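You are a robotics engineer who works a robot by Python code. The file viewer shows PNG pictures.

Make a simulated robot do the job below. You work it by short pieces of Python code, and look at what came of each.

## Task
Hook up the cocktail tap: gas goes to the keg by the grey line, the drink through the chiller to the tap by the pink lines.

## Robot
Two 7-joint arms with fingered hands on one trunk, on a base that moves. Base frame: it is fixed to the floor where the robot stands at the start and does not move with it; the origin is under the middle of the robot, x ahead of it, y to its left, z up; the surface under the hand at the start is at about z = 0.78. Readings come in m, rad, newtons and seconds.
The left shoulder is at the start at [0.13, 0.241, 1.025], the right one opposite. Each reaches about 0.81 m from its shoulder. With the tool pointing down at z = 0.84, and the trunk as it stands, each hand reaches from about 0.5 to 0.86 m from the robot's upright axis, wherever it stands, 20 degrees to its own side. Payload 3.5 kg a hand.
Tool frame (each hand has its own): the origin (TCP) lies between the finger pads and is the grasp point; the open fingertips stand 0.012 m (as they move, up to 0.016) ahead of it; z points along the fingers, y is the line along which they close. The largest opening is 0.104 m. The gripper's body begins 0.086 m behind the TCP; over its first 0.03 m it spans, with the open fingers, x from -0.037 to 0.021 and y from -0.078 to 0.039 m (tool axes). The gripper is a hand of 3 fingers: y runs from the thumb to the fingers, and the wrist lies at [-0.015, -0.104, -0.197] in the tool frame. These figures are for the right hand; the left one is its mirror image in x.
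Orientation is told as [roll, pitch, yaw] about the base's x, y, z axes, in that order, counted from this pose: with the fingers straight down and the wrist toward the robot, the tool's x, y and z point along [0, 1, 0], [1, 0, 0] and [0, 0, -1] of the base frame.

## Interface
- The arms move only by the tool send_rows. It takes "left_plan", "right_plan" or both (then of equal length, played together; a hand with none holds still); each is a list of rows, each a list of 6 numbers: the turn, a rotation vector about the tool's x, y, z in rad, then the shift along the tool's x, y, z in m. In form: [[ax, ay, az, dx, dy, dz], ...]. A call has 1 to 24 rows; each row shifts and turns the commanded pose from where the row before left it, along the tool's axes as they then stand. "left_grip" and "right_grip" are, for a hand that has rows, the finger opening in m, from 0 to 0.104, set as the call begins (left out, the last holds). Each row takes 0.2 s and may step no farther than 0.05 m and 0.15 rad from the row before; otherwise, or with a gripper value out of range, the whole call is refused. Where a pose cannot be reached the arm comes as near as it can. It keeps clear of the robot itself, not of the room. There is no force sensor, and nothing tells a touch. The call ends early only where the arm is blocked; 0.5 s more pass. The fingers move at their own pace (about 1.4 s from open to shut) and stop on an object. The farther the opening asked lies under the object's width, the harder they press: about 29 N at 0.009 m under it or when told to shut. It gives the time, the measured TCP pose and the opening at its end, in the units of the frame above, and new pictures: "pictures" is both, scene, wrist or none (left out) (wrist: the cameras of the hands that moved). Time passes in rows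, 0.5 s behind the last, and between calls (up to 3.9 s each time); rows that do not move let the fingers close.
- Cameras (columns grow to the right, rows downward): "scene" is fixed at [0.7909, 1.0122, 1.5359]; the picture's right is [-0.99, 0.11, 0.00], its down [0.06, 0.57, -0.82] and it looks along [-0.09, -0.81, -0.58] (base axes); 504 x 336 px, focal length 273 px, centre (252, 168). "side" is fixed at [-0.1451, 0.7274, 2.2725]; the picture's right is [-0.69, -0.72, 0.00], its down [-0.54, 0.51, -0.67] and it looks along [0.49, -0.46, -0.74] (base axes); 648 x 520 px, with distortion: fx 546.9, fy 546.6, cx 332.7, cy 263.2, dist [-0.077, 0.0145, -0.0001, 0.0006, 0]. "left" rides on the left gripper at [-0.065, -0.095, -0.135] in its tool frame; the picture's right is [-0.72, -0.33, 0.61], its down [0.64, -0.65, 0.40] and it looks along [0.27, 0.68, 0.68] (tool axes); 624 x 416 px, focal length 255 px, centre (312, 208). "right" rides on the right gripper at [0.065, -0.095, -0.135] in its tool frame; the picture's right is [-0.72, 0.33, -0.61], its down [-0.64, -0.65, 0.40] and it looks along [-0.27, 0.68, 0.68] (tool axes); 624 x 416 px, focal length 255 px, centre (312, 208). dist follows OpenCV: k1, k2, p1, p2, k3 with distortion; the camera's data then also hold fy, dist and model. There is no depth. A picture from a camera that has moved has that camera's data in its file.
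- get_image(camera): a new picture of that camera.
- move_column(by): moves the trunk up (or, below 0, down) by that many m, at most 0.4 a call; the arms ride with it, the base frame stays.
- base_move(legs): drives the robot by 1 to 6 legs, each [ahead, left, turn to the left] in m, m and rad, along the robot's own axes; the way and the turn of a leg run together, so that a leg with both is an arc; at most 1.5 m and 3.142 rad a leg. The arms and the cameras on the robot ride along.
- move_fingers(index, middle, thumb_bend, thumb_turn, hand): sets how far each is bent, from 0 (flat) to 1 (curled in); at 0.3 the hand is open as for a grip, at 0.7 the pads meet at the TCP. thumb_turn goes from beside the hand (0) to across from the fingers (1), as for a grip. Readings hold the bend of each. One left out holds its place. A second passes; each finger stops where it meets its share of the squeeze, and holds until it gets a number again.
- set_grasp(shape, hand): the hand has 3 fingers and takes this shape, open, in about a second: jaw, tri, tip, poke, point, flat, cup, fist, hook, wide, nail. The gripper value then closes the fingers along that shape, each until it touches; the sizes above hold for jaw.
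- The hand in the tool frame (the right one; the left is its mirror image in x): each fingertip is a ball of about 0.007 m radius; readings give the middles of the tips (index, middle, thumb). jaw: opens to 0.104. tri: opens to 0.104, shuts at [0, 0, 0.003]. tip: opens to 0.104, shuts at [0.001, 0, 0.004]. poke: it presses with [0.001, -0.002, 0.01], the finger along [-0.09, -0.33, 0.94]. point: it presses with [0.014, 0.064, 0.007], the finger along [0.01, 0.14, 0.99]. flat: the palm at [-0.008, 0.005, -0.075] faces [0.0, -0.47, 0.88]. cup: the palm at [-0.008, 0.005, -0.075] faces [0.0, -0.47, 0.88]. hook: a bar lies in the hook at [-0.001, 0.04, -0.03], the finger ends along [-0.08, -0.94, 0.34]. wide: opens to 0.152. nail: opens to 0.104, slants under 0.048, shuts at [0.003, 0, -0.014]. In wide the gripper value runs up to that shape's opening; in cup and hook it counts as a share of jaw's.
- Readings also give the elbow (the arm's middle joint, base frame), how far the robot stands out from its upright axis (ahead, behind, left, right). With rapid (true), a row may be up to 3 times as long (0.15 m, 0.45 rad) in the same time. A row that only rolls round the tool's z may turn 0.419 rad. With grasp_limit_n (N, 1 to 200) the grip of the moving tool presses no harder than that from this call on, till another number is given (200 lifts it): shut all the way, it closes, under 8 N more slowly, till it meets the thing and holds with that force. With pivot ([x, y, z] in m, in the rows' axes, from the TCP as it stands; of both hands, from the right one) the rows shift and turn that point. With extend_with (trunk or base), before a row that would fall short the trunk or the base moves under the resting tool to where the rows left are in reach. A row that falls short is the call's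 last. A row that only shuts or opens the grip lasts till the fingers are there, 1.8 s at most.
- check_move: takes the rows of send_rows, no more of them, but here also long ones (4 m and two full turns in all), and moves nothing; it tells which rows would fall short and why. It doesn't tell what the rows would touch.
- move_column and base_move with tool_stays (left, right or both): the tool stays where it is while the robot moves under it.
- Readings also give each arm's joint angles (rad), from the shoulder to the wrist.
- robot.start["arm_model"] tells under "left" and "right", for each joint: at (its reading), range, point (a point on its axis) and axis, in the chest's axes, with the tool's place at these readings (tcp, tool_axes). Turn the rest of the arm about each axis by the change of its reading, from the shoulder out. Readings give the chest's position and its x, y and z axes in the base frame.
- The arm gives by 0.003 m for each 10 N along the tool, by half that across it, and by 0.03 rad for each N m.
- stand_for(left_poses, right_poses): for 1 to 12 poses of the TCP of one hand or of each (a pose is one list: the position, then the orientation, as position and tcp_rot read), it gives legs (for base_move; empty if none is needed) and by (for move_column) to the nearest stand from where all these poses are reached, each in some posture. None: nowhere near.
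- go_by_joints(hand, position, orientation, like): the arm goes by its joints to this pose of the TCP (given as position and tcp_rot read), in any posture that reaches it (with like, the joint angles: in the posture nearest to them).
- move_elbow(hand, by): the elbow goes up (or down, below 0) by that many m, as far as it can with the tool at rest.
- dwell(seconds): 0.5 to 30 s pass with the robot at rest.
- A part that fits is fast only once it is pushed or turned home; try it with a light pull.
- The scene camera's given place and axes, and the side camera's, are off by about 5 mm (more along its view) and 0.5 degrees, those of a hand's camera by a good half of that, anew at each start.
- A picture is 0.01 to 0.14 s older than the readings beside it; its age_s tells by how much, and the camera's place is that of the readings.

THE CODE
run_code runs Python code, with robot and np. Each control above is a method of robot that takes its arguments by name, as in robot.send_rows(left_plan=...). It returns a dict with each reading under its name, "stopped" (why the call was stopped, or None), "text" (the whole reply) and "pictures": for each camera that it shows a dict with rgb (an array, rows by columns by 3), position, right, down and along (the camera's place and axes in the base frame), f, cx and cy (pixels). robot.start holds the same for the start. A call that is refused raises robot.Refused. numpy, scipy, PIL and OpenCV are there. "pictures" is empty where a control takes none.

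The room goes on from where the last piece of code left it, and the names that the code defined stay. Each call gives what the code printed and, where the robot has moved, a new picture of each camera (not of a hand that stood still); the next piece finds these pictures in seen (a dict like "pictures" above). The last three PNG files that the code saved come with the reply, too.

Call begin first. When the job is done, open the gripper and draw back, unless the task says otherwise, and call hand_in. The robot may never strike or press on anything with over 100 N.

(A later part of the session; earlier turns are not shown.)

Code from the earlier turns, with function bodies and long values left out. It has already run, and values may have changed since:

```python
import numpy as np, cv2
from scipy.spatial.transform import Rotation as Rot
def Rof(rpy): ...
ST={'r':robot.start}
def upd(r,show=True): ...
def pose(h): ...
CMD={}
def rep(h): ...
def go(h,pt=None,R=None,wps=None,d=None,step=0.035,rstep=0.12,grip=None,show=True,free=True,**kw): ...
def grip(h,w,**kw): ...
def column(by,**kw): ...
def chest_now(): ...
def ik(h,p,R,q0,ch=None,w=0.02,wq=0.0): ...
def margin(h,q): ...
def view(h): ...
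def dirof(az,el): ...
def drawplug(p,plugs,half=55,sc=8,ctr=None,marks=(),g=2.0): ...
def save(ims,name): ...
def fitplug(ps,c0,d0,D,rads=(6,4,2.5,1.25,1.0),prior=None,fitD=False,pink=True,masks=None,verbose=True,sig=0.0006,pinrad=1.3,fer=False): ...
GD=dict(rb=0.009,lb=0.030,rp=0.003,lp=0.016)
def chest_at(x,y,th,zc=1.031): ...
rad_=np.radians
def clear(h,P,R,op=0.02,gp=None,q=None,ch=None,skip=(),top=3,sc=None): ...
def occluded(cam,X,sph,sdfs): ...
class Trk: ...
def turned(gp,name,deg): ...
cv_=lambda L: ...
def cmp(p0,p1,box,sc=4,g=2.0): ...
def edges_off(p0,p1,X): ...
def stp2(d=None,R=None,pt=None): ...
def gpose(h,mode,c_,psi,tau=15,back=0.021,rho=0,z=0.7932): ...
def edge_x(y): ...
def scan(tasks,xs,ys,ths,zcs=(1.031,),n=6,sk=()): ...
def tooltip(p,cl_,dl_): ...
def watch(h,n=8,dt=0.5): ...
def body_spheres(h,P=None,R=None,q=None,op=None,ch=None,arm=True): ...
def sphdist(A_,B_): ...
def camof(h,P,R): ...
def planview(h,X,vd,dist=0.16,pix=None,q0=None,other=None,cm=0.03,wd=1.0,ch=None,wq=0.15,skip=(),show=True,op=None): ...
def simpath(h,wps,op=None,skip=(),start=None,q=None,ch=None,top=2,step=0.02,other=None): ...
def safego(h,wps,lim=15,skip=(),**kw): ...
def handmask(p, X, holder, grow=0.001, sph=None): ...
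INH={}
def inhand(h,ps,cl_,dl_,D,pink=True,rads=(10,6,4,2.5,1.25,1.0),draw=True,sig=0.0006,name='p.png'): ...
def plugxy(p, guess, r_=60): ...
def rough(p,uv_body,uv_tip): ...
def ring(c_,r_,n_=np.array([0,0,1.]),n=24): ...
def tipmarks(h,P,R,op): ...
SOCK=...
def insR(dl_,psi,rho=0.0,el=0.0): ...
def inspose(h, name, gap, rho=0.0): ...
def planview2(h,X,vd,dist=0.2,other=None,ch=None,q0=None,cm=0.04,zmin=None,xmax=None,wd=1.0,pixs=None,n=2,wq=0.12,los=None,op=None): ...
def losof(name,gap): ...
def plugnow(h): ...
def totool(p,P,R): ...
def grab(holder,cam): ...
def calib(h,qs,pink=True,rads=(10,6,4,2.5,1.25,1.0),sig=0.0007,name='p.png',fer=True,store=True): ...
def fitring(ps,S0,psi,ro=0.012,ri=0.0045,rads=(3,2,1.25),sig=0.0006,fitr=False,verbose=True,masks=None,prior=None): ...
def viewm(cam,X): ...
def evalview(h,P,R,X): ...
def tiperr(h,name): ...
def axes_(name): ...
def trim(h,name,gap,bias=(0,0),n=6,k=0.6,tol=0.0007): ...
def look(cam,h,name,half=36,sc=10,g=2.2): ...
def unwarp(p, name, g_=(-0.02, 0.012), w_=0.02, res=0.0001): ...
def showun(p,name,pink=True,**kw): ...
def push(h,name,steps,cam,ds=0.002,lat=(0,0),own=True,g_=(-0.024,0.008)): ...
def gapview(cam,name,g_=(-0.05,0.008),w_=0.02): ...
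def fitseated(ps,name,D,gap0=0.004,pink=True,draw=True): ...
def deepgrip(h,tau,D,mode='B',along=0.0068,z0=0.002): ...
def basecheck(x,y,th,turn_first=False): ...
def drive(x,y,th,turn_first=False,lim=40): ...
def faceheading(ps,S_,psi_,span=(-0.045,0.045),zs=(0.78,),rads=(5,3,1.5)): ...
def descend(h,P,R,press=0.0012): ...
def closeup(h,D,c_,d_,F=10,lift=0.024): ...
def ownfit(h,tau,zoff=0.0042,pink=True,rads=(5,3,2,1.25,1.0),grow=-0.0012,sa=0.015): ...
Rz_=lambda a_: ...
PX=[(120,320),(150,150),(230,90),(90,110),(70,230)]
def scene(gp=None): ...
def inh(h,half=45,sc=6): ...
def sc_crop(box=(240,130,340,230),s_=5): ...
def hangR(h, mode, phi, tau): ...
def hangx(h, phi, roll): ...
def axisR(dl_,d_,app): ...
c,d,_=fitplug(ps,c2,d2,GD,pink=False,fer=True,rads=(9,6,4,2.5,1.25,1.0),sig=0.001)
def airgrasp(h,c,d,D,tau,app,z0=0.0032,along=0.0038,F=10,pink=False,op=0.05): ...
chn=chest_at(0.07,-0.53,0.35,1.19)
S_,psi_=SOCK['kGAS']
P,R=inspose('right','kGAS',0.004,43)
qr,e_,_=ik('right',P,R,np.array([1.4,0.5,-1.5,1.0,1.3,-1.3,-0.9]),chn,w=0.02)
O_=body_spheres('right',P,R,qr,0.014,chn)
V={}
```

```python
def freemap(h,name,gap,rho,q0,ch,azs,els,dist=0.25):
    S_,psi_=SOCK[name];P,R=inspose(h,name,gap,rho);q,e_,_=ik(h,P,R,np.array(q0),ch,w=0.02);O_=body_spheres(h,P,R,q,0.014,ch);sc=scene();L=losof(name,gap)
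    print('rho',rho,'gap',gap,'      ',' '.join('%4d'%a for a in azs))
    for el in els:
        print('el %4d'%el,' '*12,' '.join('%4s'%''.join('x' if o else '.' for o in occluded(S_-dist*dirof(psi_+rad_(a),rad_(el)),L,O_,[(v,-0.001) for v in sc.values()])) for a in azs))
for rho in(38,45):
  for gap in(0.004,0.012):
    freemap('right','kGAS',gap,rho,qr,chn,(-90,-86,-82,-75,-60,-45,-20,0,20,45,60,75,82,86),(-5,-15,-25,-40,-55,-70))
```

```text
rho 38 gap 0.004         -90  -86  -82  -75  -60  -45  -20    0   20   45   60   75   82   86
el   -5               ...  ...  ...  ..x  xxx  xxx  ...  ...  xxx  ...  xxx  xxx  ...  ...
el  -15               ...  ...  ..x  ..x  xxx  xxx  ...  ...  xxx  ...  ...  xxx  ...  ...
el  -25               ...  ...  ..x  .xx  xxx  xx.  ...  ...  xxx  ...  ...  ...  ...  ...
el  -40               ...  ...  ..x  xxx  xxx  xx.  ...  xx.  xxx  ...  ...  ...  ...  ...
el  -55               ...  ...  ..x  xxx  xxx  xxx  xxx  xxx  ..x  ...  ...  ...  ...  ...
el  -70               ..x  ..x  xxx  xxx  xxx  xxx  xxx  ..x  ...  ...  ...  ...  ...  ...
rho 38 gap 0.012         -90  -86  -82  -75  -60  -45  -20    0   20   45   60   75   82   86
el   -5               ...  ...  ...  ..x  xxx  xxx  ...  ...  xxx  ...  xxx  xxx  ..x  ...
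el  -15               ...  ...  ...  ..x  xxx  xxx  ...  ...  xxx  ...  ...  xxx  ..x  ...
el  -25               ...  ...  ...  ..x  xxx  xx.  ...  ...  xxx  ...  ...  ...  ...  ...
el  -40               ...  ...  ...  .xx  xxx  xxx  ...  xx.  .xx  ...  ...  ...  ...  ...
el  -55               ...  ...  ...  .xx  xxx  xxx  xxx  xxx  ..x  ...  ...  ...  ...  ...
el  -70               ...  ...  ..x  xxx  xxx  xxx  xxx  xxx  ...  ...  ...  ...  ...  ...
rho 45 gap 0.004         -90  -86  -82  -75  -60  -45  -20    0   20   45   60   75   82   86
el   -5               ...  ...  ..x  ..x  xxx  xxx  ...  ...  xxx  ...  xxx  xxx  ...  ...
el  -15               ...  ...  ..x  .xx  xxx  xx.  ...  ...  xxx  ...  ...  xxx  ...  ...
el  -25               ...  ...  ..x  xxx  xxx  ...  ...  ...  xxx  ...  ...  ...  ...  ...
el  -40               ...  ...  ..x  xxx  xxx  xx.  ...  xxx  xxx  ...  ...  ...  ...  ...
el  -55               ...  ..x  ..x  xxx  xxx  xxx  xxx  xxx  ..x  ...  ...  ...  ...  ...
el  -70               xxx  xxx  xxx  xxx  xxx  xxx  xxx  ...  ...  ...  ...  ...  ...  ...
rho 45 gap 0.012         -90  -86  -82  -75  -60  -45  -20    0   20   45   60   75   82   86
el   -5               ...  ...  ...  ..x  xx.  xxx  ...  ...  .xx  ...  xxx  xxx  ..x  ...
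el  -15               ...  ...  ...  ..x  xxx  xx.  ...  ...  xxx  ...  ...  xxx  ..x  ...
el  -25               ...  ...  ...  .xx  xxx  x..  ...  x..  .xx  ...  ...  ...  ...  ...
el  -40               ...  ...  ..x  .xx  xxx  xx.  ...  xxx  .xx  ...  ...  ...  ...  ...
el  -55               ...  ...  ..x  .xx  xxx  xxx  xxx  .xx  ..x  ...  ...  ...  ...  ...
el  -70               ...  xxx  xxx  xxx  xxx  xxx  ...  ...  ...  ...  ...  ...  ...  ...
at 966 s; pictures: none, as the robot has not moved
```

```python
P,R=inspose('right','kGAS',0.004,42);Pe,_=inspose('right','kGAS',-0.014,42)
for b in ((0.09,-0.45,0.2,1.15),(0.09,-0.40,0.1,1.12),(0.09,-0.45,0.05,1.1)):
    chn=chest_at(*b)
    qe,e2,_=ik('right',Pe,R,np.array([1.4,0.5,-1.5,1.0,1.3,-1.3,-0.9]),chn,w=0.02)
    qr,e_,_=ik('right',P,R,qe,chn,w=0.02);print('BASE',b,np.round(qe,2),'%.4f m %.2f'%(e2,margin('right',qe).min()),clear('right',Pe,R,0.014,q=qe,ch=chn))
    O_=body_spheres('right',P,R,qr,0.014,chn)
    for el,daz in ((-20,5),(-52,3)):
        V[b,el]=planview2('left',S_-0.003*dirof(psi_,0),dirof(psi_-rad_(90-daz),rad_(el)),dist=0.26,other=O_,ch=chn,q0=np.array([1.3,0.3,-1.2,1.0,1.5,-1.2,1.5]),cm=0.035,wd=5,pixs=PX[:3],los=losof('kGAS',0.004)[:2],n=2)
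```

```text
BASE (0.09, -0.45, 0.2, 1.15) [ 1.57  0.55 -1.59  1.12  1.37 -1.43 -0.76] 0.0000 m 0.58 [(2.9, 'kegstand', 'middle'), (23.6, 'keg', 'wrist'), (32.4, 'table', 'middle')]
view left P [ 0.637 -0.518  0.919] rpy [ 2.05  0.96 -2.66] q [ 1.29 -0.19 -1.01  0.43  2.11 -1.43  1.98] pix [469. 153.] dist 0.284 az/el [-89. -20.] cost 0.18 occ [0 0] [(63.9, 'tray', 'index'), (78.9, 'table', 'index')] other 43
view left P [ 0.656 -0.514  0.958] rpy [ 2.52  0.86 -2.16] q [ 1.19 -0.19 -0.81  0.48  2.17 -1.36  1.8 ] pix [396.  89.] dist 0.296 az/el [-89. -20.] cost 0.21 occ [0 0] [(84.3, 'tray', 'palm'), (99.3, 'table', 'palm')] other 34
view left P [ 0.712 -0.466  0.881] rpy [-0.35  0.71  1.03] q [ 1.62 -0.29 -1.52  0.52  1.45 -1.22  1.85] pix [501. 322.] dist 0.291 az/el [-90. -52.] cost 0.27 occ [0 0] [(62.5, 'tray', 'middle'), (77.5, 'table', 'middle')] other 52
view left P [ 0.631 -0.534  0.945] rpy [0.58 1.21 1.97] q [ 1.63 -0.31 -1.43  0.46  2.   -1.47  2.  ] pix [465. 154.] dist 0.298 az/el [-89. -52.] cost 0.40 occ [0 0] [(104.6, 'redbox', 'index'), (115.3, 'tray', 'middle')] other 44
BASE (0.09, -0.4, 0.1, 1.12) [ 1.68  0.52 -1.61  1.12  1.42 -1.46 -0.85] 0.0000 m 0.55 [(2.9, 'kegstand', 'middle'), (23.5, 'keg', 'wrist'), (32.4, 'table', 'middle')]
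view left P [ 0.629 -0.524  0.89 ] rpy [ 2.29  1.16 -2.55] q [ 1.24 -0.07 -1.04  0.75  2.03 -1.27  1.94] pix [473. 150.] dist 0.266 az/el [-89. -20.] cost 0.05 occ [0 0] [(34.0, 'tray', 'index'), (49.0, 'table', 'index')] other 44
view left P [ 0.638 -0.525  0.926] rpy [ 2.93  0.99 -1.94] q [ 1.16 -0.12 -0.86  0.69  2.12 -1.26  1.62] pix [396.  89.] dist 0.275 az/el [-89. -20.] cost 0.08 occ [0 0] [(52.0, 'tray', 'palm'), (67.0, 'table', 'palm')] other 35
view left P [ 0.732 -0.473  0.867] rpy [-0.45  0.64  0.79] q [ 1.66 -0.22 -1.51  0.65  1.38 -1.17  1.85] pix [502. 320.] dist 0.276 az/el [-91. -52.] cost 0.12 occ [0 0] [(48.9, 'tray', 'middle'), (63.9, 'table', 'middle')] other 47
view left P [ 0.634 -0.527  0.92 ] rpy [0.29 1.22 1.54] q [ 1.68 -0.25 -1.44  0.57  1.96 -1.43  1.96] pix [469. 152.] dist 0.279 az/el [-90. -52.] cost 0.18 occ [0 0] [(88.8, 'redbox', 'index'), (89.9, 'tray', 'middle')] other 40
BASE (0.09, -0.45, 0.05, 1.1) [ 1.75  0.33 -1.64  1.03  1.46 -1.49 -0.8 ] 0.0000 m 0.52 [(2.9, 'kegstand', 'middle'), (23.5, 'keg', 'wrist'), (32.4, 'table', 'middle')]
view left P [ 0.665 -0.392  0.717] rpy [-0.44  1.04  0.7 ] q [ 1.26  0.31 -1.21  0.99  1.49 -1.2   1.5 ] pix [958. 339.] dist 0.296 az/el [-88.  -9.] cost 105.17 occ [0 0] [(-35.3, 'table', 'palm'), (-25.0, 'tray', 'palm')] other 186
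view left P [ 0.663 -0.396  0.718] rpy [-0.44  1.04  0.69] q [ 1.26  0.3  -1.22  1.    1.49 -1.2   1.5 ] pix [955. 326.] dist 0.292 az/el [-88.  -9.] cost 108.85 occ [0 0] [(-35.3, 'table', 'palm'), (-25.0, 'tray', 'palm')] other 182
view left P [ 0.764 -0.484  0.857] rpy [-0.59  0.49  0.47] q [ 1.63  0.05 -1.4   0.92  1.24 -1.08  1.62] pix [503. 320.] dist 0.261 az/el [-91. -52.] cost 0.01 occ [0 0] [(40.5, 'tray', 'middle'), (55.5, 'table', 'middle')] other 47
view left P [ 0.655 -0.503  0.881] rpy [-0.27  1.09  0.66] q [ 1.69  0.02 -1.45  0.81  1.86 -1.44  1.58] pix [473. 151.] dist 0.262 az/el [-91. -52.] cost 0.03 occ [0 0] [(54.2, 'tray', 'middle'), (69.2, 'table', 'middle')] other 35
at 966 s; pictures: none, as the robot has not moved
```

```python
for b in ((0.09,-0.42,0.1,1.12),(0.09,-0.42,0.0,1.12)):
    chn=chest_at(*b)
    qe,e2,_=ik('right',Pe,R,np.array([1.4,0.5,-1.5,1.0,1.3,-1.3,-0.9]),chn,w=0.02)
    qr,e_,_=ik('right',P,R,qe,chn,w=0.02);print('BASE',b,np.round(qe,2),'%.4f m %.2f'%(e2,margin('right',qe).min()),clear('right',Pe,R,0.014,q=qe,ch=chn))
    O_=body_spheres('right',P,R,qr,0.014,chn)
    for el,daz in ((-25,5),(-52,3)):
        V[b,el]=planview2('left',S_-0.003*dirof(psi_,0),dirof(psi_-rad_(90-daz),rad_(el)),dist=0.28,other=O_,ch=chn,q0=np.array([1.5,0.3,-1.2,1.0,1.5,-1.1,0.2]),cm=0.035,wd=5,pixs=[(230,90),(150,150),(300,90),(380,80),(170,220)],los=losof('kGAS',0.004)[:2],n=3)
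```

```text
BASE (0.09, -0.42, 0.1, 1.12) [ 1.68  0.48 -1.62  1.1   1.42 -1.46 -0.82] 0.0000 m 0.55 [(2.9, 'kegstand', 'middle'), (23.5, 'keg', 'wrist'), (32.4, 'table', 'middle')]
view left P [ 0.628 -0.503  0.882] rpy [ 2.51  1.39 -2.44] q [ 1.28  0.04 -1.08  0.87  1.95 -1.3   1.82] pix [473. 150.] dist 0.282 az/el [-89. -25.] cost 0.05 occ [0 0] [(34.8, 'tray', 'middle'), (49.8, 'table', 'middle')] other 54
view left P [ 0.634 -0.523  0.929] rpy [ 3.07  1.11 -1.86] q [ 1.18 -0.03 -0.88  0.81  2.05 -1.28  1.65] pix [393.  91.] dist 0.283 az/el [-89. -25.] cost 0.06 occ [0 0] [(59.8, 'tray', 'palm'), (74.8, 'table', 'palm')] other 38
view left P [ 0.641 -0.509  0.943] rpy [-2.71  0.92 -1.41] q [ 1.15 -0.08 -0.77  0.69  2.11 -1.32  1.26] pix [326.  87.] dist 0.304 az/el [-89. -25.] cost 0.11 occ [0 0] [(63.3, 'tray', 'palm'), (78.3, 'table', 'palm')] other 34
view left P [ 0.692 -0.493  0.891] rpy [-0.48  0.93  0.62] q [ 1.66 -0.13 -1.45  0.67  1.7  -1.25  1.61] pix [454. 221.] dist 0.292 az/el [-91. -52.] cost 0.08 occ [0 0] [(67.3, 'tray', 'middle'), (82.3, 'table', 'middle')] other 34
view left P [ 0.629 -0.551  0.962] rpy [0.45 1.54 1.64] q [ 1.59 -0.14 -1.25  0.7   2.04 -1.38  1.83] pix [395.  89.] dist 0.293 az/el [-91. -52.] cost 0.11 occ [0 0] [(104.6, 'redbox', 'index'), (118.4, 'tray', 'middle')] other 34
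view left P [ 0.639 -0.51   0.918] rpy [0.08 1.2  1.22] q [ 1.69 -0.15 -1.45  0.65  1.94 -1.46  1.82] pix [471. 152.] dist 0.287 az/el [-91. -52.] cost 0.11 occ [0 0] [(88.4, 'tray', 'middle'), (100.0, 'redbox', 'index')] other 44
BASE (0.09, -0.42, 0.0, 1.12) [ 1.67  0.26 -1.58  0.88  1.4  -1.47 -0.93] 0.0000 m 0.54 [(2.9, 'kegstand', 'middle'), (23.6, 'keg', 'wrist'), (32.4, 'table', 'middle')]
view left P [ 0.626 -0.512  0.9  ] rpy [-2.61  1.13 -1.43] q [ 1.12  0.09 -0.83  0.87  1.98 -1.34  1.39] pix [393.  91.] dist 0.281 az/el [-89. -25.] cost 0.03 occ [0 0] [(33.9, 'tray', 'palm'), (48.9, 'table', 'palm')] other 42
view left P [ 0.631 -0.502  0.914] rpy [-2.31  0.86 -1.21] q [ 1.14  0.02 -0.72  0.67  2.05 -1.43  0.97] pix [326.  88.] dist 0.299 az/el [-89. -25.] cost 0.07 occ [0 0] [(41.7, 'tray', 'palm'), (56.7, 'table', 'palm')] other 34
view left P [ 0.637 -0.502  0.964] rpy [-2.47  0.6  -1.27] q [ 1.09 -0.05 -0.55  0.64  2.15 -1.46  0.89] pix [245.  76.] dist 0.310 az/el [-89. -25.] cost 0.14 occ [0 0] [(42.9, 'tray', 'wrist'), (57.9, 'table', 'wrist')] other 33
view left P [ 0.715 -0.491  0.877] rpy [-0.61  0.76  0.28] q [ 1.61  0.03 -1.37  0.77  1.59 -1.19  1.34] pix [453. 220.] dist 0.282 az/el [-91. -52.] cost 0.03 occ [0 0] [(55.0, 'tray', 'middle'), (70.0, 'table', 'middle')] other 33
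view left P [ 0.665 -0.483  0.89 ] rpy [-0.36  1.02  0.47] q [ 1.66  0.01 -1.45  0.73  1.82 -1.42  1.42] pix [472. 151.] dist 0.281 az/el [-91. -52.] cost 0.04 occ [0 0] [(64.7, 'tray', 'middle'), (79.7, 'table', 'middle')] other 47
view left P [ 0.628 -0.532  0.938] rpy [-0.9   1.4   0.08] q [ 1.55  0.04 -1.24  0.81  1.98 -1.43  1.61] pix [394.  89.] dist 0.287 az/el [-91. -52.] cost 0.05 occ [0 0] [(95.8, 'redbox', 'index'), (96.2, 'tray', 'middle')] other 34
at 966 s; pictures: none, as the robot has not moved
```

```python
b=(0.07,-0.48,0.22,1.16);chn=chest_at(*b)
P,R=inspose('right','kGAS',0.006,45)
qe,e2,_=ik('right',Pe,R,np.array([1.4,0.5,-1.5,1.0,1.3,-1.3,-0.9]),chn,w=0.02)
qr,e_,_=ik('right',P,R,qe,chn,w=0.02);print('BASE',b,np.round(qe,2),'%.4f m %.2f'%(e2,margin('right',qe).min()),clear('right',Pe,R,0.014,q=qe,ch=chn))
O_=body_spheres('right',P,R,qr,0.014,chn)
freemap('right','kGAS',0.006,45,qr,chn,(-70,-60,-50,-45,-40,-35,-30,-25,-20,-10,0,10,20,30,40),(-15,-20,-25,-30,-35,-40,-45))
for az,el in ((-40,-27),(-15,-35)):
    V[az,el]=planview2('left',S_-0.003*dirof(psi_,0),dirof(psi_+rad_(az),rad_(el)),dist=0.26,other=O_,ch=chn,q0=np.array([1.3,0.6,-0.9,1.6,1.0,-1.1,0.2]),cm=0.035,wd=4,pixs=[(230,90),(150,150),(300,90),(120,320),(170,220)],los=losof('kGAS',0.006)[:2],n=3)
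```

```text
BASE (0.07, -0.48, 0.22, 1.16) [ 1.53  0.37 -1.55  0.85  1.32 -1.45 -0.84] 0.0000 m 0.56 [(2.9, 'kegstand', 'middle'), (30.9, 'keg', 'thumb'), (31.0, 'table', 'middle')]
rho 45 gap 0.006         -70  -60  -50  -45  -40  -35  -30  -25  -20  -10    0   10   20   30   40
el  -15               xxx  xxx  xxx  xx.  ...  ...  ...  ...  ...  ...  ...  xxx  xxx  ..x  ...
el  -20               xxx  xxx  xxx  xx.  ...  ...  ...  ...  ...  ...  ...  xxx  xxx  ..x  ...
el  -25               xxx  xxx  xxx  ...  ...  ...  ...  ...  ...  ...  x..  xxx  xxx  ..x  ...
el  -30               xxx  xxx  xxx  x..  ...  ...  ...  ...  ...  ...  xx.  xxx  xxx  ..x  ...
el  -35               xxx  xxx  xxx  xx.  ...  ...  ...  ...  ...  ...  xxx  xxx  xxx  ..x  ...
el  -40               xxx  xxx  xxx  xx.  ...  ...  ...  ...  ...  x..  xxx  xxx  .xx  ..x  ...
el  -45               xxx  xxx  xxx  xxx  xx.  xx.  xx.  xx.  x..  xx.  xxx  xxx  .xx  ..x  ...
view left P [ 0.717 -0.47   0.845] rpy [-0.29 -0.38 -0.19] q [ 1.18  0.02 -1.27  1.1   0.39 -0.57  0.95] pix [473. 150.] dist 0.264 az/el [-44. -27.] cost 0.03 occ [0 0] [(35.0, 'tray', 'thumb'), (50.0, 'table', 'thumb')] other 51
view left P [ 0.712 -0.465  0.843] rpy [ 0.11 -0.21 -0.6 ] q [ 1.36 -0.06 -1.42  0.97  0.78 -0.7   0.37] pix [394.  90.] dist 0.268 az/el [-44. -27.] cost 0.04 occ [0 0] [(34.9, 'tray', 'thumb'), (49.9, 'table', 'thumb')] other 35
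view left P [ 0.708 -0.494  0.844] rpy [-0.72 -0.33  0.08] q [ 0.98 -0.01 -1.05  1.1   0.35 -0.42  1.09] pix [456. 219.] dist 0.269 az/el [-44. -27.] cost 0.04 occ [0 0] [(34.9, 'tray', 'thumb'), (49.9, 'table', 'thumb')] other 33
view left P [ 0.652 -0.495  0.861] rpy [-0.23 -0.25  0.25] q [ 1.27 -0.09 -1.47  1.35  0.19 -1.3   1.6 ] pix [473. 150.] dist 0.265 az/el [-19. -35.] cost 0.06 occ [0 0] [(52.3, 'tray', 'thumb'), (67.3, 'table', 'thumb')] other 35
view left P [ 0.615 -0.504  0.842] rpy [-0.13  0.01  0.05] q [ 1.36 -0.09 -1.5   1.31  0.6  -1.26  1.35] pix [395.  88.] dist 0.278 az/el [-19. -35.] cost 0.08 occ [0 0] [(34.6, 'tray', 'middle'), (49.6, 'table', 'middle')] other 34
view left P [ 0.631 -0.529  0.847] rpy [-0.76 -0.03  0.69] q [ 0.96 -0.11 -1.3   1.43 -0.14 -1.28  2.14] pix [457. 217.] dist 0.279 az/el [-19. -35.] cost 0.12 occ [0 0] [(34.9, 'tray', 'middle'), (46.7, 'redbox', 'thumb')] other 33
at 966 s; pictures: none, as the robot has not moved
```

```python
for az,el,ds in ((-35,-33,0.36),(-30,-36,0.42)):
    V[az,el]=planview2('left',S_-0.003*dirof(psi_,0),dirof(psi_+rad_(az),rad_(el)),dist=ds,other=O_,ch=chn,q0=np.array([1.3,0.4,-1.1,1.6,1.0,-1.1,0.2]),cm=0.06,wd=4,zmin=0.92,pixs=[(230,90),(150,150),(300,90),(120,320),(170,220),(90,110)],los=losof('kGAS',0.006)[:2],n=4)
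print(rep('left'),rep('right'))
```

```text
view left P [ 0.674 -0.439  0.964] rpy [ 0.28 -0.45 -0.63] q [ 1.3   0.2  -1.24  1.64  0.36 -0.97  0.58] pix [473. 150.] dist 0.360 az/el [-39. -33.] cost 0.01 occ [0 0] [(152.7, 'tray', 'thumb'), (167.7, 'table', 'thumb')] other 48
view left P [ 0.649 -0.42   0.92 ] rpy [ 0.25 -0.12 -0.61] q [ 1.44  0.17 -1.37  1.53  0.69 -1.14  0.51] pix [393.  90.] dist 0.361 az/el [-39. -33.] cost 0.01 occ [0 0] [(113.0, 'tray', 'thumb'), (128.0, 'table', 'thumb')] other 68
view left P [ 0.664 -0.461  0.947] rpy [-0.2  -0.53 -0.37] q [ 1.13  0.21 -1.11  1.62  0.4  -0.78  0.77] pix [453. 220.] dist 0.361 az/el [-39. -33.] cost 0.01 occ [0 0] [(134.9, 'tray', 'thumb'), (149.9, 'table', 'thumb')] other 51
view left P [ 0.682 -0.425  0.999] rpy [ 0.55 -0.5  -0.72] q [ 1.32  0.2  -1.26  1.7   0.14 -1.06  0.55] pix [533. 110.] dist 0.360 az/el [-39. -33.] cost 0.01 occ [0 0] [(176.7, 'gift', 'elbow'), (181.4, 'keg', 'index')] other 48
view left P [ 0.625 -0.464  1.017] rpy [ 0.21 -0.51 -0.72] q [ 1.32  0.24 -1.16  1.85  0.47 -1.02  0.57] pix [453. 220.] dist 0.421 az/el [-34. -36.] cost 0.01 occ [0 0] [(174.1, 'gift', 'elbow'), (191.4, 'keg', 'middle')] other 46
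view left P [ 0.634 -0.453  1.044] rpy [ 0.67 -0.34 -0.96] q [ 1.53  0.21 -1.33  1.85  0.43 -1.16  0.39] pix [473. 150.] dist 0.420 az/el [-34. -36.] cost 0.01 occ [0 0] [(186.5, 'keg', 'middle'), (192.9, 'gift', 'elbow')] other 47
view left P [ 0.546 -0.427  0.92 ] rpy [-0.1   0.15 -0.48] q [ 1.56  0.27 -1.45  1.72  1.12 -1.24  0.81] pix [323.  90.] dist 0.420 az/el [-34. -36.] cost 0.01 occ [0 0] [(111.0, 'tray', 'middle'), (126.0, 'table', 'middle')] other 114
view left P [ 0.636 -0.465  1.091] rpy [ 1.03 -0.31 -1.16] q [ 1.56  0.18 -1.36  1.9   0.23 -1.17  0.24] pix [533. 110.] dist 0.420 az/el [-34. -36.] cost 0.01 occ [0 0] [(185.2, 'keg', 'index'), (198.8, 'gift', 'elbow')] other 53
left at [ 0.5893 -0.3128  1.6206] [1.57, -0.675, -1.47] meas-cmd mm [ 0.2 -0.1 -0.7] rot [-0.     0.002  0.001] open 0.0128 bend [0.69, 0.67, 0.65, 1.0] elb [0.2309, -0.1563, 1.3487] q [2.173, 0.333, -0.932, 1.073, 1.234, -0.538, -0.707] t 966.0
right at [ 0.5692 -0.3572  1.0004] [1.501, 0.509, -0.033] meas-cmd mm [ 0.2 -1.   0.1] rot [-0.004  0.004  0.004] open 0.0138 bend [0.67, 0.66, 0.63, 1.0] elb [0.3807, -0.8182, 1.0245] q [0.972, 0.476, -1.108, 1.73, 0.351, -0.607, 2.59] t 966.0
None None
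at 966 s; pictures: none, as the robot has not moved
```

```python
P,Ri=inspose('right','kGAS',0.006,45)
ok=safego('left',[(np.array([0.56,-0.28,1.45]),hangx('left',0.0,0.5))],lim=40)
Rmid=Rot.from_matrix(CMD['right'][1]);from scipy.spatial.transform import Slerp
Rmid=Slerp([0,1],Rot.from_matrix([CMD['right'][1],Ri]))(0.5).as_matrix()
ok=safego('right',[(np.array([0.59,-0.47,1.10]),Rmid),(np.array([0.61,-0.56,1.05]),Ri)],lim=40)
ok=safego('left',[(np.array([0.50,-0.27,1.22]),Rof([0,-0.5,-0.5]))],lim=40)
save([inh('right',half=60,sc=6),inh('left',half=60,sc=6)],'a.png')
```

```text
seg 0 ikerr 0.0002 margin 0.68 q [ 1.4   0.47 -0.51  1.83  0.47 -0.54  0.02] [(309.3, 'gift', 'elbow'), (324.3, 'table', 'elbow'), (361.9, 'wall', 'index')] other 271
left at [ 0.5592 -0.2786  1.4503] [1.567, -1.069, -1.563] meas-cmd mm [-0.8  1.4  0.3] rot [0.002 0.002 0.004] open 0.0129 bend [0.68, 0.67, 0.65, 1.0] elb [0.2299, -0.098, 1.1469] q [1.419, 0.506, -0.552, 1.836, 0.443, -0.531, 0.089] t 967.7
 seg 0 ikerr 0.0004 margin 0.52 q [ 1.7   0.42 -1.27  0.98  1.92 -1.4   0.39] [(79.3, 'chiller', 'elbow'), (143.8, 'keg', 'wrist'), (176.9, 'tray', 'middle')] other 269
 seg 1 ikerr 0.0001 margin 0.27 q [ 1.84  0.19 -1.62  0.9   1.57 -1.72 -0.6 ] [(156.5, 'keg', 'middle'), (189.6, 'chiller', 'elbow'), (197.6, 'redbox', 'index')] other 230
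right at [ 0.6099 -0.5603  1.0488] [-0.083, 0.785, 1.508] meas-cmd mm [-0.1 -0.3 -1.2] rot [ 0.001 -0.002 -0.004] open 0.0133 bend [0.67, 0.66, 0.64, 1.0] elb [0.4361, -0.7084, 1.2541] q [1.904, 0.185, -1.765, 0.899, 1.696, -1.656, -0.599] t 973.6
 seg 0 ikerr 0.0000 margin 0.53 q [ 1.41  0.76 -0.65  1.89  1.33 -1.19  0.2 ] [(318.4, 'gift', 'elbow'), (335.1, 'table', 'elbow')] other 172
left at [ 0.501  -0.2689  1.2238] [0.007, -0.499, -0.506] meas-cmd mm [1.  1.1 3.8] rot [ 0.006 -0.002 -0.003] open 0.0118 bend [0.69, 0.66, 0.65, 1.0] elb [0.1725, -0.0455, 1.1583] q [1.421, 0.766, -0.656, 1.88, 1.337, -1.189, 0.188] t 976.1
at 976 s; pictures: scene, right, left, side, a.png
```

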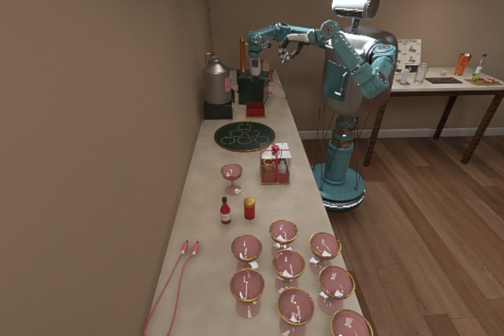

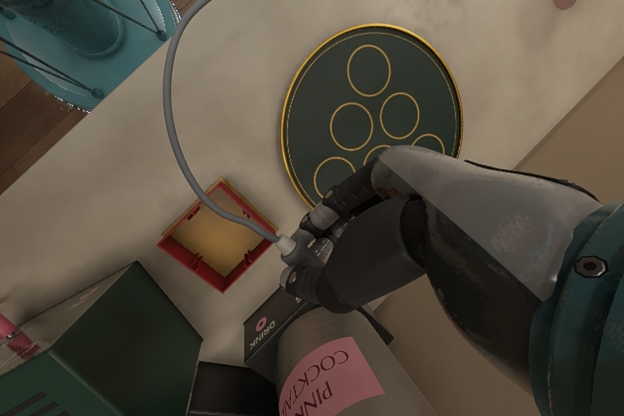

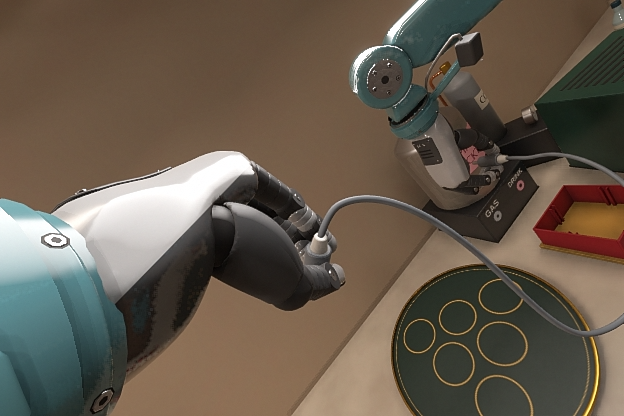

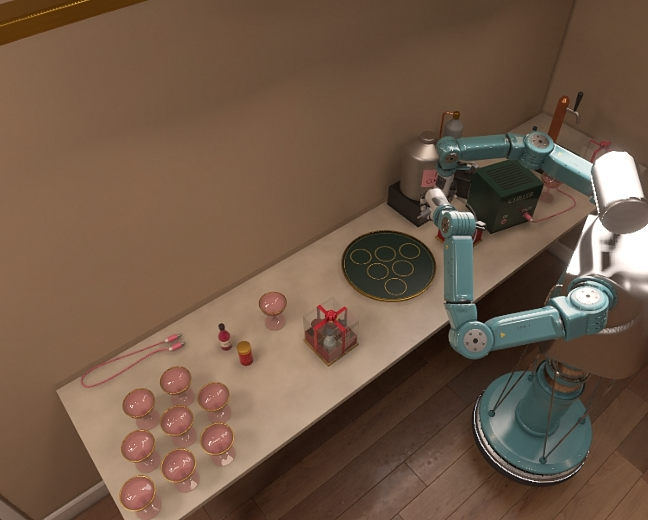

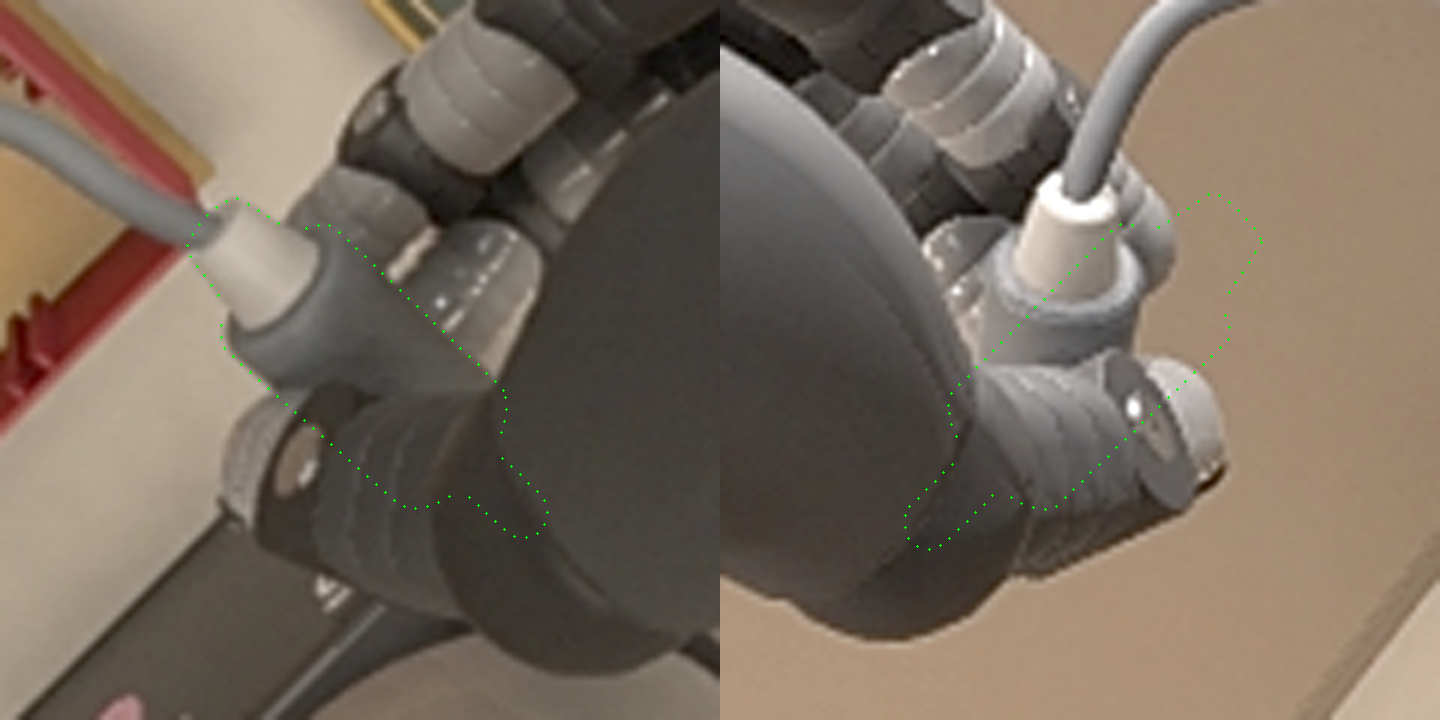

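```python
drive(0.07,-0.48,0.22);column(-0.04)
print(chest_now()[0])
P,Ri=inspose('right','kGAS',0.02,45)
ok=safego('left',[(np.array([0.55,-0.36,1.06]),Rof([0,-0.1,-0.5]))],lim=30)
ok=safego('right',[(P+[-0.015,0,0.10],Ri),(P+[0,0,0.02],Ri)],lim=8)
ok=safego('left',[(np.array([0.60,-0.425,0.94]),Rof([0.05,0.0,-0.55]))],lim=30)
im=ownfit('right',6,zoff=0.0026,pink=False,sa=0.03);pL=view('left')
save([im,drawplug(pL,[(*plugnow('right'),GD)],half=45,sc=8,marks=[ring(S_,0.012,dirof(psi_,0))],g=2.0)],'a.png')
```

```text
base path [(135, 'keg'), (187, 'kegstand'), (197, 'redbox')]
t 978.1 stopped None base [0.0684, -0.4723, 0.222] trunk [-0.296, 0.458]
  left [0.5773, -0.2227, 1.2218] [0.002, -0.495, -0.559] open 0.0118 elb [0.2615, 0.0143, 1.1575] q [1.422, 0.766, -0.658, 1.876, 1.339, -1.19, 0.188]
  right [0.6691, -0.5204, 1.0485] [-0.08, 0.781, 1.45] open 0.013 elb [0.4856, -0.6574, 1.2541] q [1.904, 0.185, -1.765, 0.897, 1.698, -1.656, -0.597]
t 979.5 stopped None base [0.0684, -0.4723, 0.222] trunk [-0.256, 0.498]
  left [0.5751, -0.2226, 1.183] [0.006, -0.497, -0.558] open 0.0122 elb [0.2777, 0.0072, 1.1012] q [1.388, 0.717, -0.536, 1.929, 1.292, -1.288, 0.201]
  right [0.6685, -0.5192, 1.0107] [-0.084, 0.781, 1.448] open 0.013 elb [0.4994, -0.6565, 1.145] q [1.646, 0.192, -1.105, 1.011, 1.112, -1.979, -0.588]
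[ 0.1281 -0.4625  1.1617]
 seg 0 ikerr 0.0000 margin 0.46 q [ 1.47  0.39 -0.95  1.97  1.03 -1.55  0.62] [(189.7, 'gift', 'elbow'), (251.3, 'table', 'elbow')] other 88
left at [ 0.5516 -0.3606  1.0608] [-0.001, -0.096, -0.499] meas-cmd mm [ 1.6 -0.6  0.8] rot [0.001 0.004 0.001] open 0.0109 bend [0.69, 0.68, 0.65, 1.0] elb [0.3518, -0.0785, 1.0954] q [1.45, 0.367, -0.927, 1.955, 1.016, -1.578, 0.611] t 981.9
 seg 0 ikerr 0.0000 margin 0.04 q [ 1.48  0.54 -1.18  1.32  1.16 -1.84 -0.66] [(68.3, 'kegstand', 'middle'), (71.1, 'chiller', 'elbow'), (86.7, 'keg', 'middle')] other 98
 seg 1 ikerr 0.0000 margin 0.21 q [ 1.39  0.49 -1.26  1.17  1.1  -1.65 -0.72] [(11.7, 'redbox', 'index'), (36.9, 'kegstand', 'middle')] other 146
right at [ 0.6856 -0.6232  0.85  ] [-0.077, 0.785, 1.515] meas-cmd mm [-0.7  1.  -2.1] rot [ 0.002  0.002 -0.001] open 0.013 bend [0.67, 0.66, 0.64, 1.0] elb [0.4907, -0.7457, 1.0815] q [1.435, 0.49, -1.347, 1.155, 1.162, -1.607, -0.707] t 984.7
 seg 0 ikerr 0.0000 margin 0.46 q [ 1.36  0.16 -1.18  1.61  0.83 -1.36  0.51] [(133.7, 'tray', 'index'), (148.7, 'table', 'index'), (177.9, 'gift', 'elbow')] other 75
left at [ 0.5984 -0.4259  0.9395] [0.05, 0.0, -0.55] meas-cmd mm [-1.6 -0.9 -0.5] rot [ 0.  0. -0.] open 0.0117 bend [0.7, 0.67, 0.65, 1.0] elb [0.3663, -0.1435, 1.0543] q [1.332, 0.147, -1.147, 1.621, 0.803, -1.381, 0.496] t 986.4
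plug c [-0.0031  0.0006  0.003 ] az/el deg [-173.5    5.4] n [(24, 0)] med px 0.21  
in hand c [-3.1  0.6  3. ] d [-0.989 -0.113  0.094] tip [-33.7  -2.9   5.9]
at 986 s; pictures: scene, right, left, side, a.png
```

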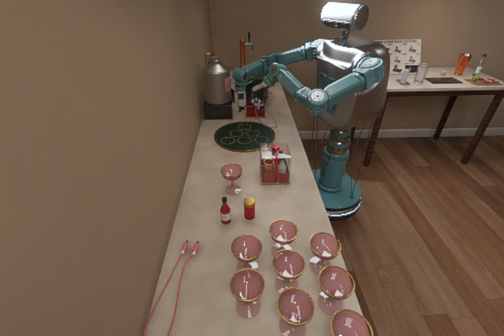

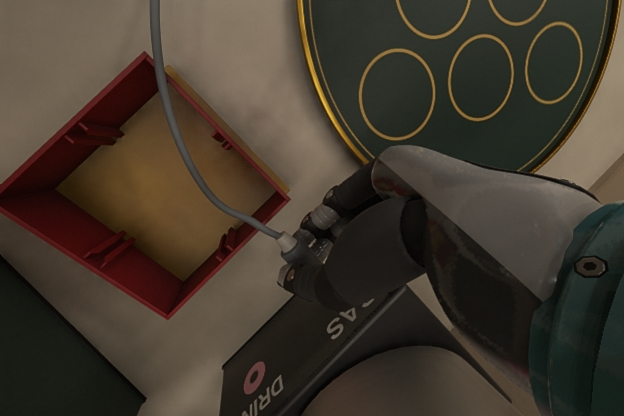

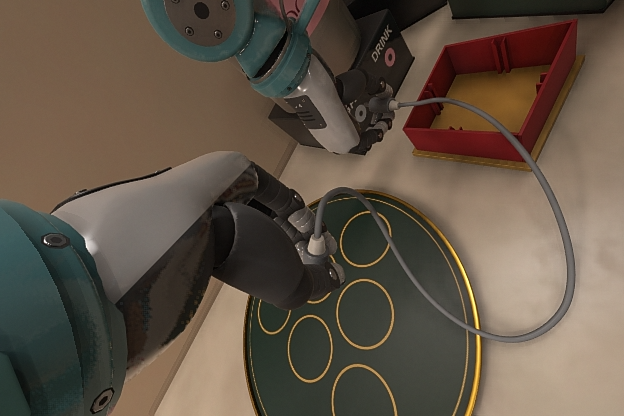

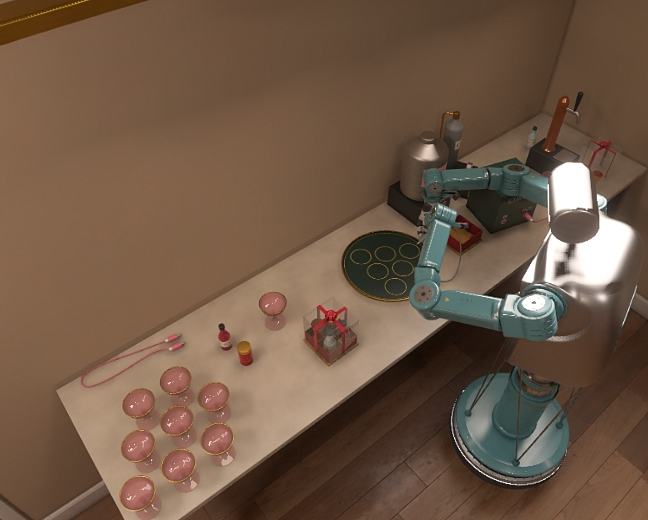

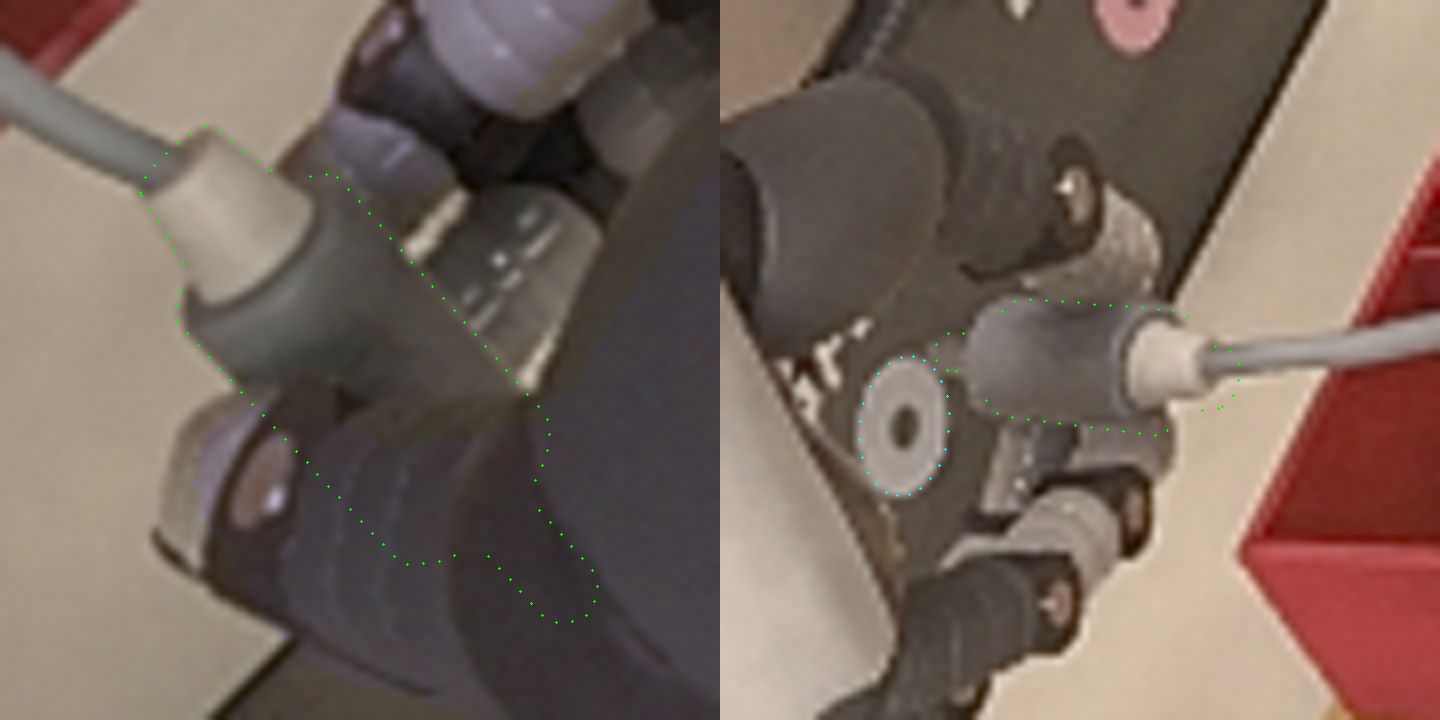

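```python
def bright(p_,g=2.0):
    q_=dict(p_);q_['rgb']=np.clip(p_['rgb'].astype(float)*g,0,255);return q_
def jointfit(h,cam,name,D,pink,ro_ri=0.0034,g=2.0,upd_=True,zc=None):
    S_,psi_=SOCK[name];po=view(h);pl=view(cam);c0,d0=plugnow(h)
    S2=fitring([bright(pl,g)],S_,psi_,ri=ro_ri,prior=lambda X:((X-S_)@(S_-pl['position'])/np.linalg.norm(S_-pl['position']))/0.0003,verbose=False)
    print('ring seen off by mm',np.round(axes_(name)@(S2-S_)*1000,1));pl=dict(pl);pl['position']=pl['position']-(S2-S_)
    m=handmask(po,c0,h,grow=-0.0012,sph=body_spheres(h,po['P'],po['R'],op=max(0,ST['r'][h+'_opening'])-0.001,arm=False))
    c_,d_,_=fitplug([bright(po,g),bright(pl,g)],c0,d0,D,rads=(4,3,2,1.25,1.0),masks=[m,None],pink=pink,fer=True,sig=0.0006,pinrad=1.3)
    cl_=po['R'].T@(c_+fitplug.off[0]-po['P']);dl_=po['R'].T@d_
    print('in hand c',np.round(cl_*1000,1),'d',np.round(dl_,3),'tip',np.round((cl_+0.031*dl_)*1000,1));A_=axes_(name);print('tip by other cam mm',np.round(A_@(c_+fitplug.off[1]+0.031*d_-S_)*1000,1))
    if upd_: INH[h]=(cl_,dl_,D)
    return [drawplug(po,[(c_+fitplug.off[0],d_,D)],half=45,sc=8,g=2.4),drawplug(pl,[(c_+fitplug.off[1],d_,D)],half=30,sc=12,marks=[ring(S_,0.012,dirof(psi_,0))],g=2.4)]
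INH['right']=(np.array([-0.0035,-0.0001,0.0029]),np.array([-0.996,-0.013,0.093]),GD)
save(jointfit('right','left','kGAS',GD,False),'a.png')
```

```text
ring seen off by mm [0.3 0.4 0.1]
plug c [ 0.6902 -0.624   0.8502] az/el deg [-10.   -2.1] n [(33, 0), (32, 6)] med px 0.30  [[-0.2, 0.1, -0.3], [0.2, -0.1, 0.3]]
in hand c [-3.9 -0.7  1.4] d [-0.981 -0.058  0.185] tip [-34.3  -2.5   7.1]
tip by other cam mm [-19.9  -0.8  19.1]
at 986 s; pictures: a.png
```

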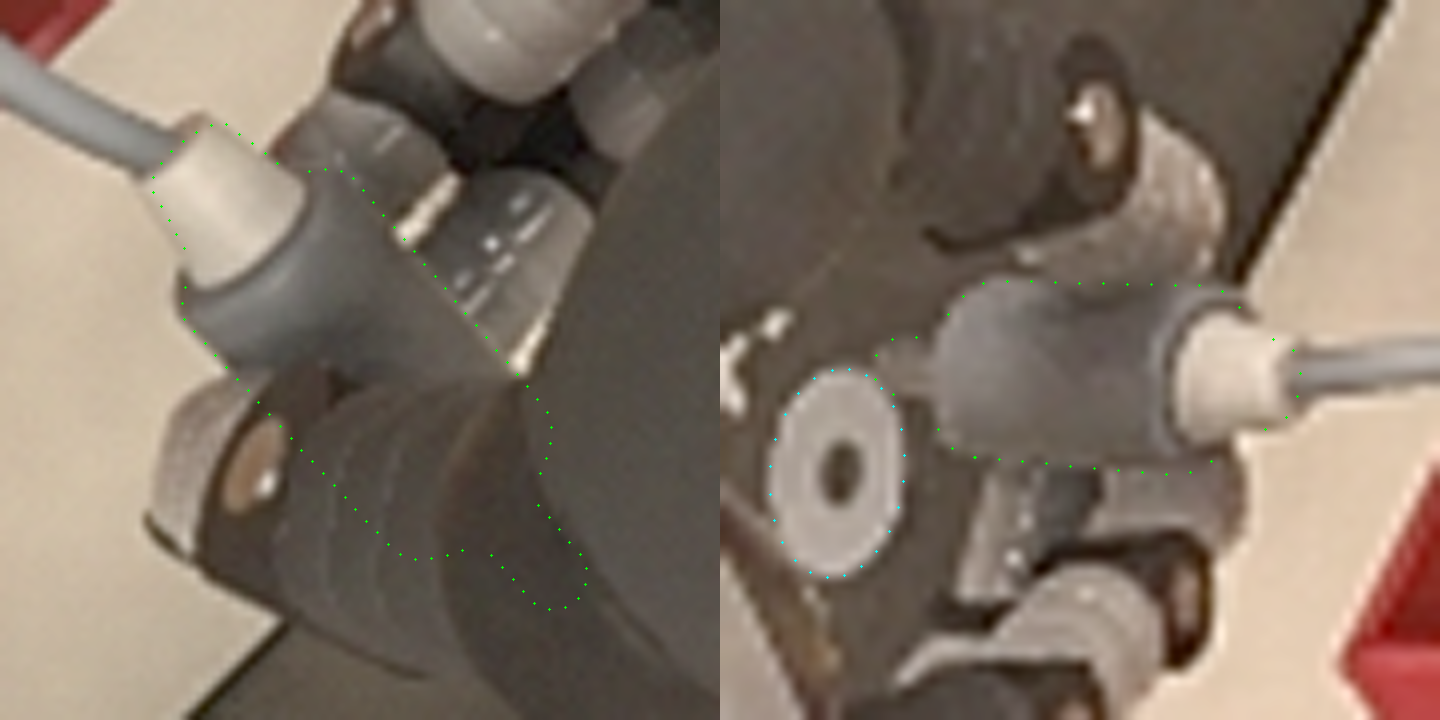

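```python
def jointfit(h,cam,name,D,pink,ri=0.0034,g=2.0,upd_=True,off=None):
    S_,psi_=SOCK[name];po=view(h);pl=view(cam);c0,d0=plugnow(h)
    if off is None:
        S2=fitring([bright(pl,g)],S_,psi_,ri=ri,prior=lambda X:((X-S_)@(S_-pl['position'])/np.linalg.norm(S_-pl['position']))/0.0003,verbose=False);off=S2-S_
        print('ring seen off by mm',np.round(axes_(name)@off*1000,1))
    jointfit.off=off;pl=dict(pl);pl['position']=pl['position']-off
    m=handmask(po,c0,h,grow=-0.0012,sph=body_spheres(h,po['P'],po['R'],op=max(0,ST['r'][h+'_opening'])-0.001,arm=False))
    c_,d_,_=fitplug([bright(po,g),bright(pl,g)],c0,d0,D,rads=(3,2,1.25,1.0),masks=[m,None],pink=pink,fer=True,sig=0.0006,pinrad=1.3)
    cl_=po['R'].T@(c_+fitplug.off[0]-po['P']);dl_=po['R'].T@d_
    print('in hand c',np.round(cl_*1000,1),'d',np.round(dl_,3),'tip',np.round((cl_+0.031*dl_)*1000,1));A_=axes_(name);jointfit.tip=A_@(c_+fitplug.off[1]+0.031*d_-S_);print('tip by other cam mm',np.round(jointfit.tip*1000,1))
    if upd_: INH[h]=(cl_,dl_,D)
    jointfit.pl=pl
    return [drawplug(po,[(c_+fitplug.off[0],d_,D)],half=45,sc=8,g=2.4),drawplug(pl,[(c_+fitplug.off[1],d_,D)],half=30,sc=12,marks=[ring(S_,0.012,dirof(psi_,0))],g=2.4)]
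P,Ri=inspose('right','kGAS',0.006,40)
ok=safego('right',[(P-0.008*dirof(psi_,0)+[0,0,0.008],Ri),(P,Ri)],lim=5,step=0.012,show=False)
trim('right','kGAS',0.005,n=4)
save(jointfit('right','left','kGAS',GD,False,off=axes_('kGAS').T@np.array([0.0003,0.0004,0.0001])),'a.png');print(tiperr('right','kGAS'))
```

```text
seg 0 ikerr 0.0000 margin 0.45 q [ 1.4   0.57 -1.33  1.25  1.17 -1.5  -0.78] [(11.7, 'redbox', 'index'), (32.4, 'kegstand', 'middle')] other 80
 seg 1 ikerr 0.0000 margin 0.53 q [ 1.39  0.54 -1.34  1.18  1.16 -1.48 -0.81] [(20.2, 'redbox', 'index'), (24.4, 'kegstand', 'middle')] other 87
  err mm [ 0.5 -0.5 -0.1] ang [ 0.2 -0.4]
  err mm [ 0.2 -0.1 -0. ] ang [ 0.3 -0.3]
plug c [ 0.7038 -0.6263  0.8321] az/el deg [-2.8 -2.3] n [(31, 0), (26, 5)] med px 0.23  [[0.4, -0.2, 0.2], [-0.4, 0.2, -0.2]]
in hand c [-2.8 -1.5 -1. ] d [-0.98  -0.019  0.198] tip [-33.1  -2.1   5.2]
tip by other cam mm [-6.6  2.   0.3]
(array([-0.0063,  0.0013,  0.0011]), array([ 1.4826, -2.355 ]))
at 988 s; pictures: scene, right, side, a.png
```

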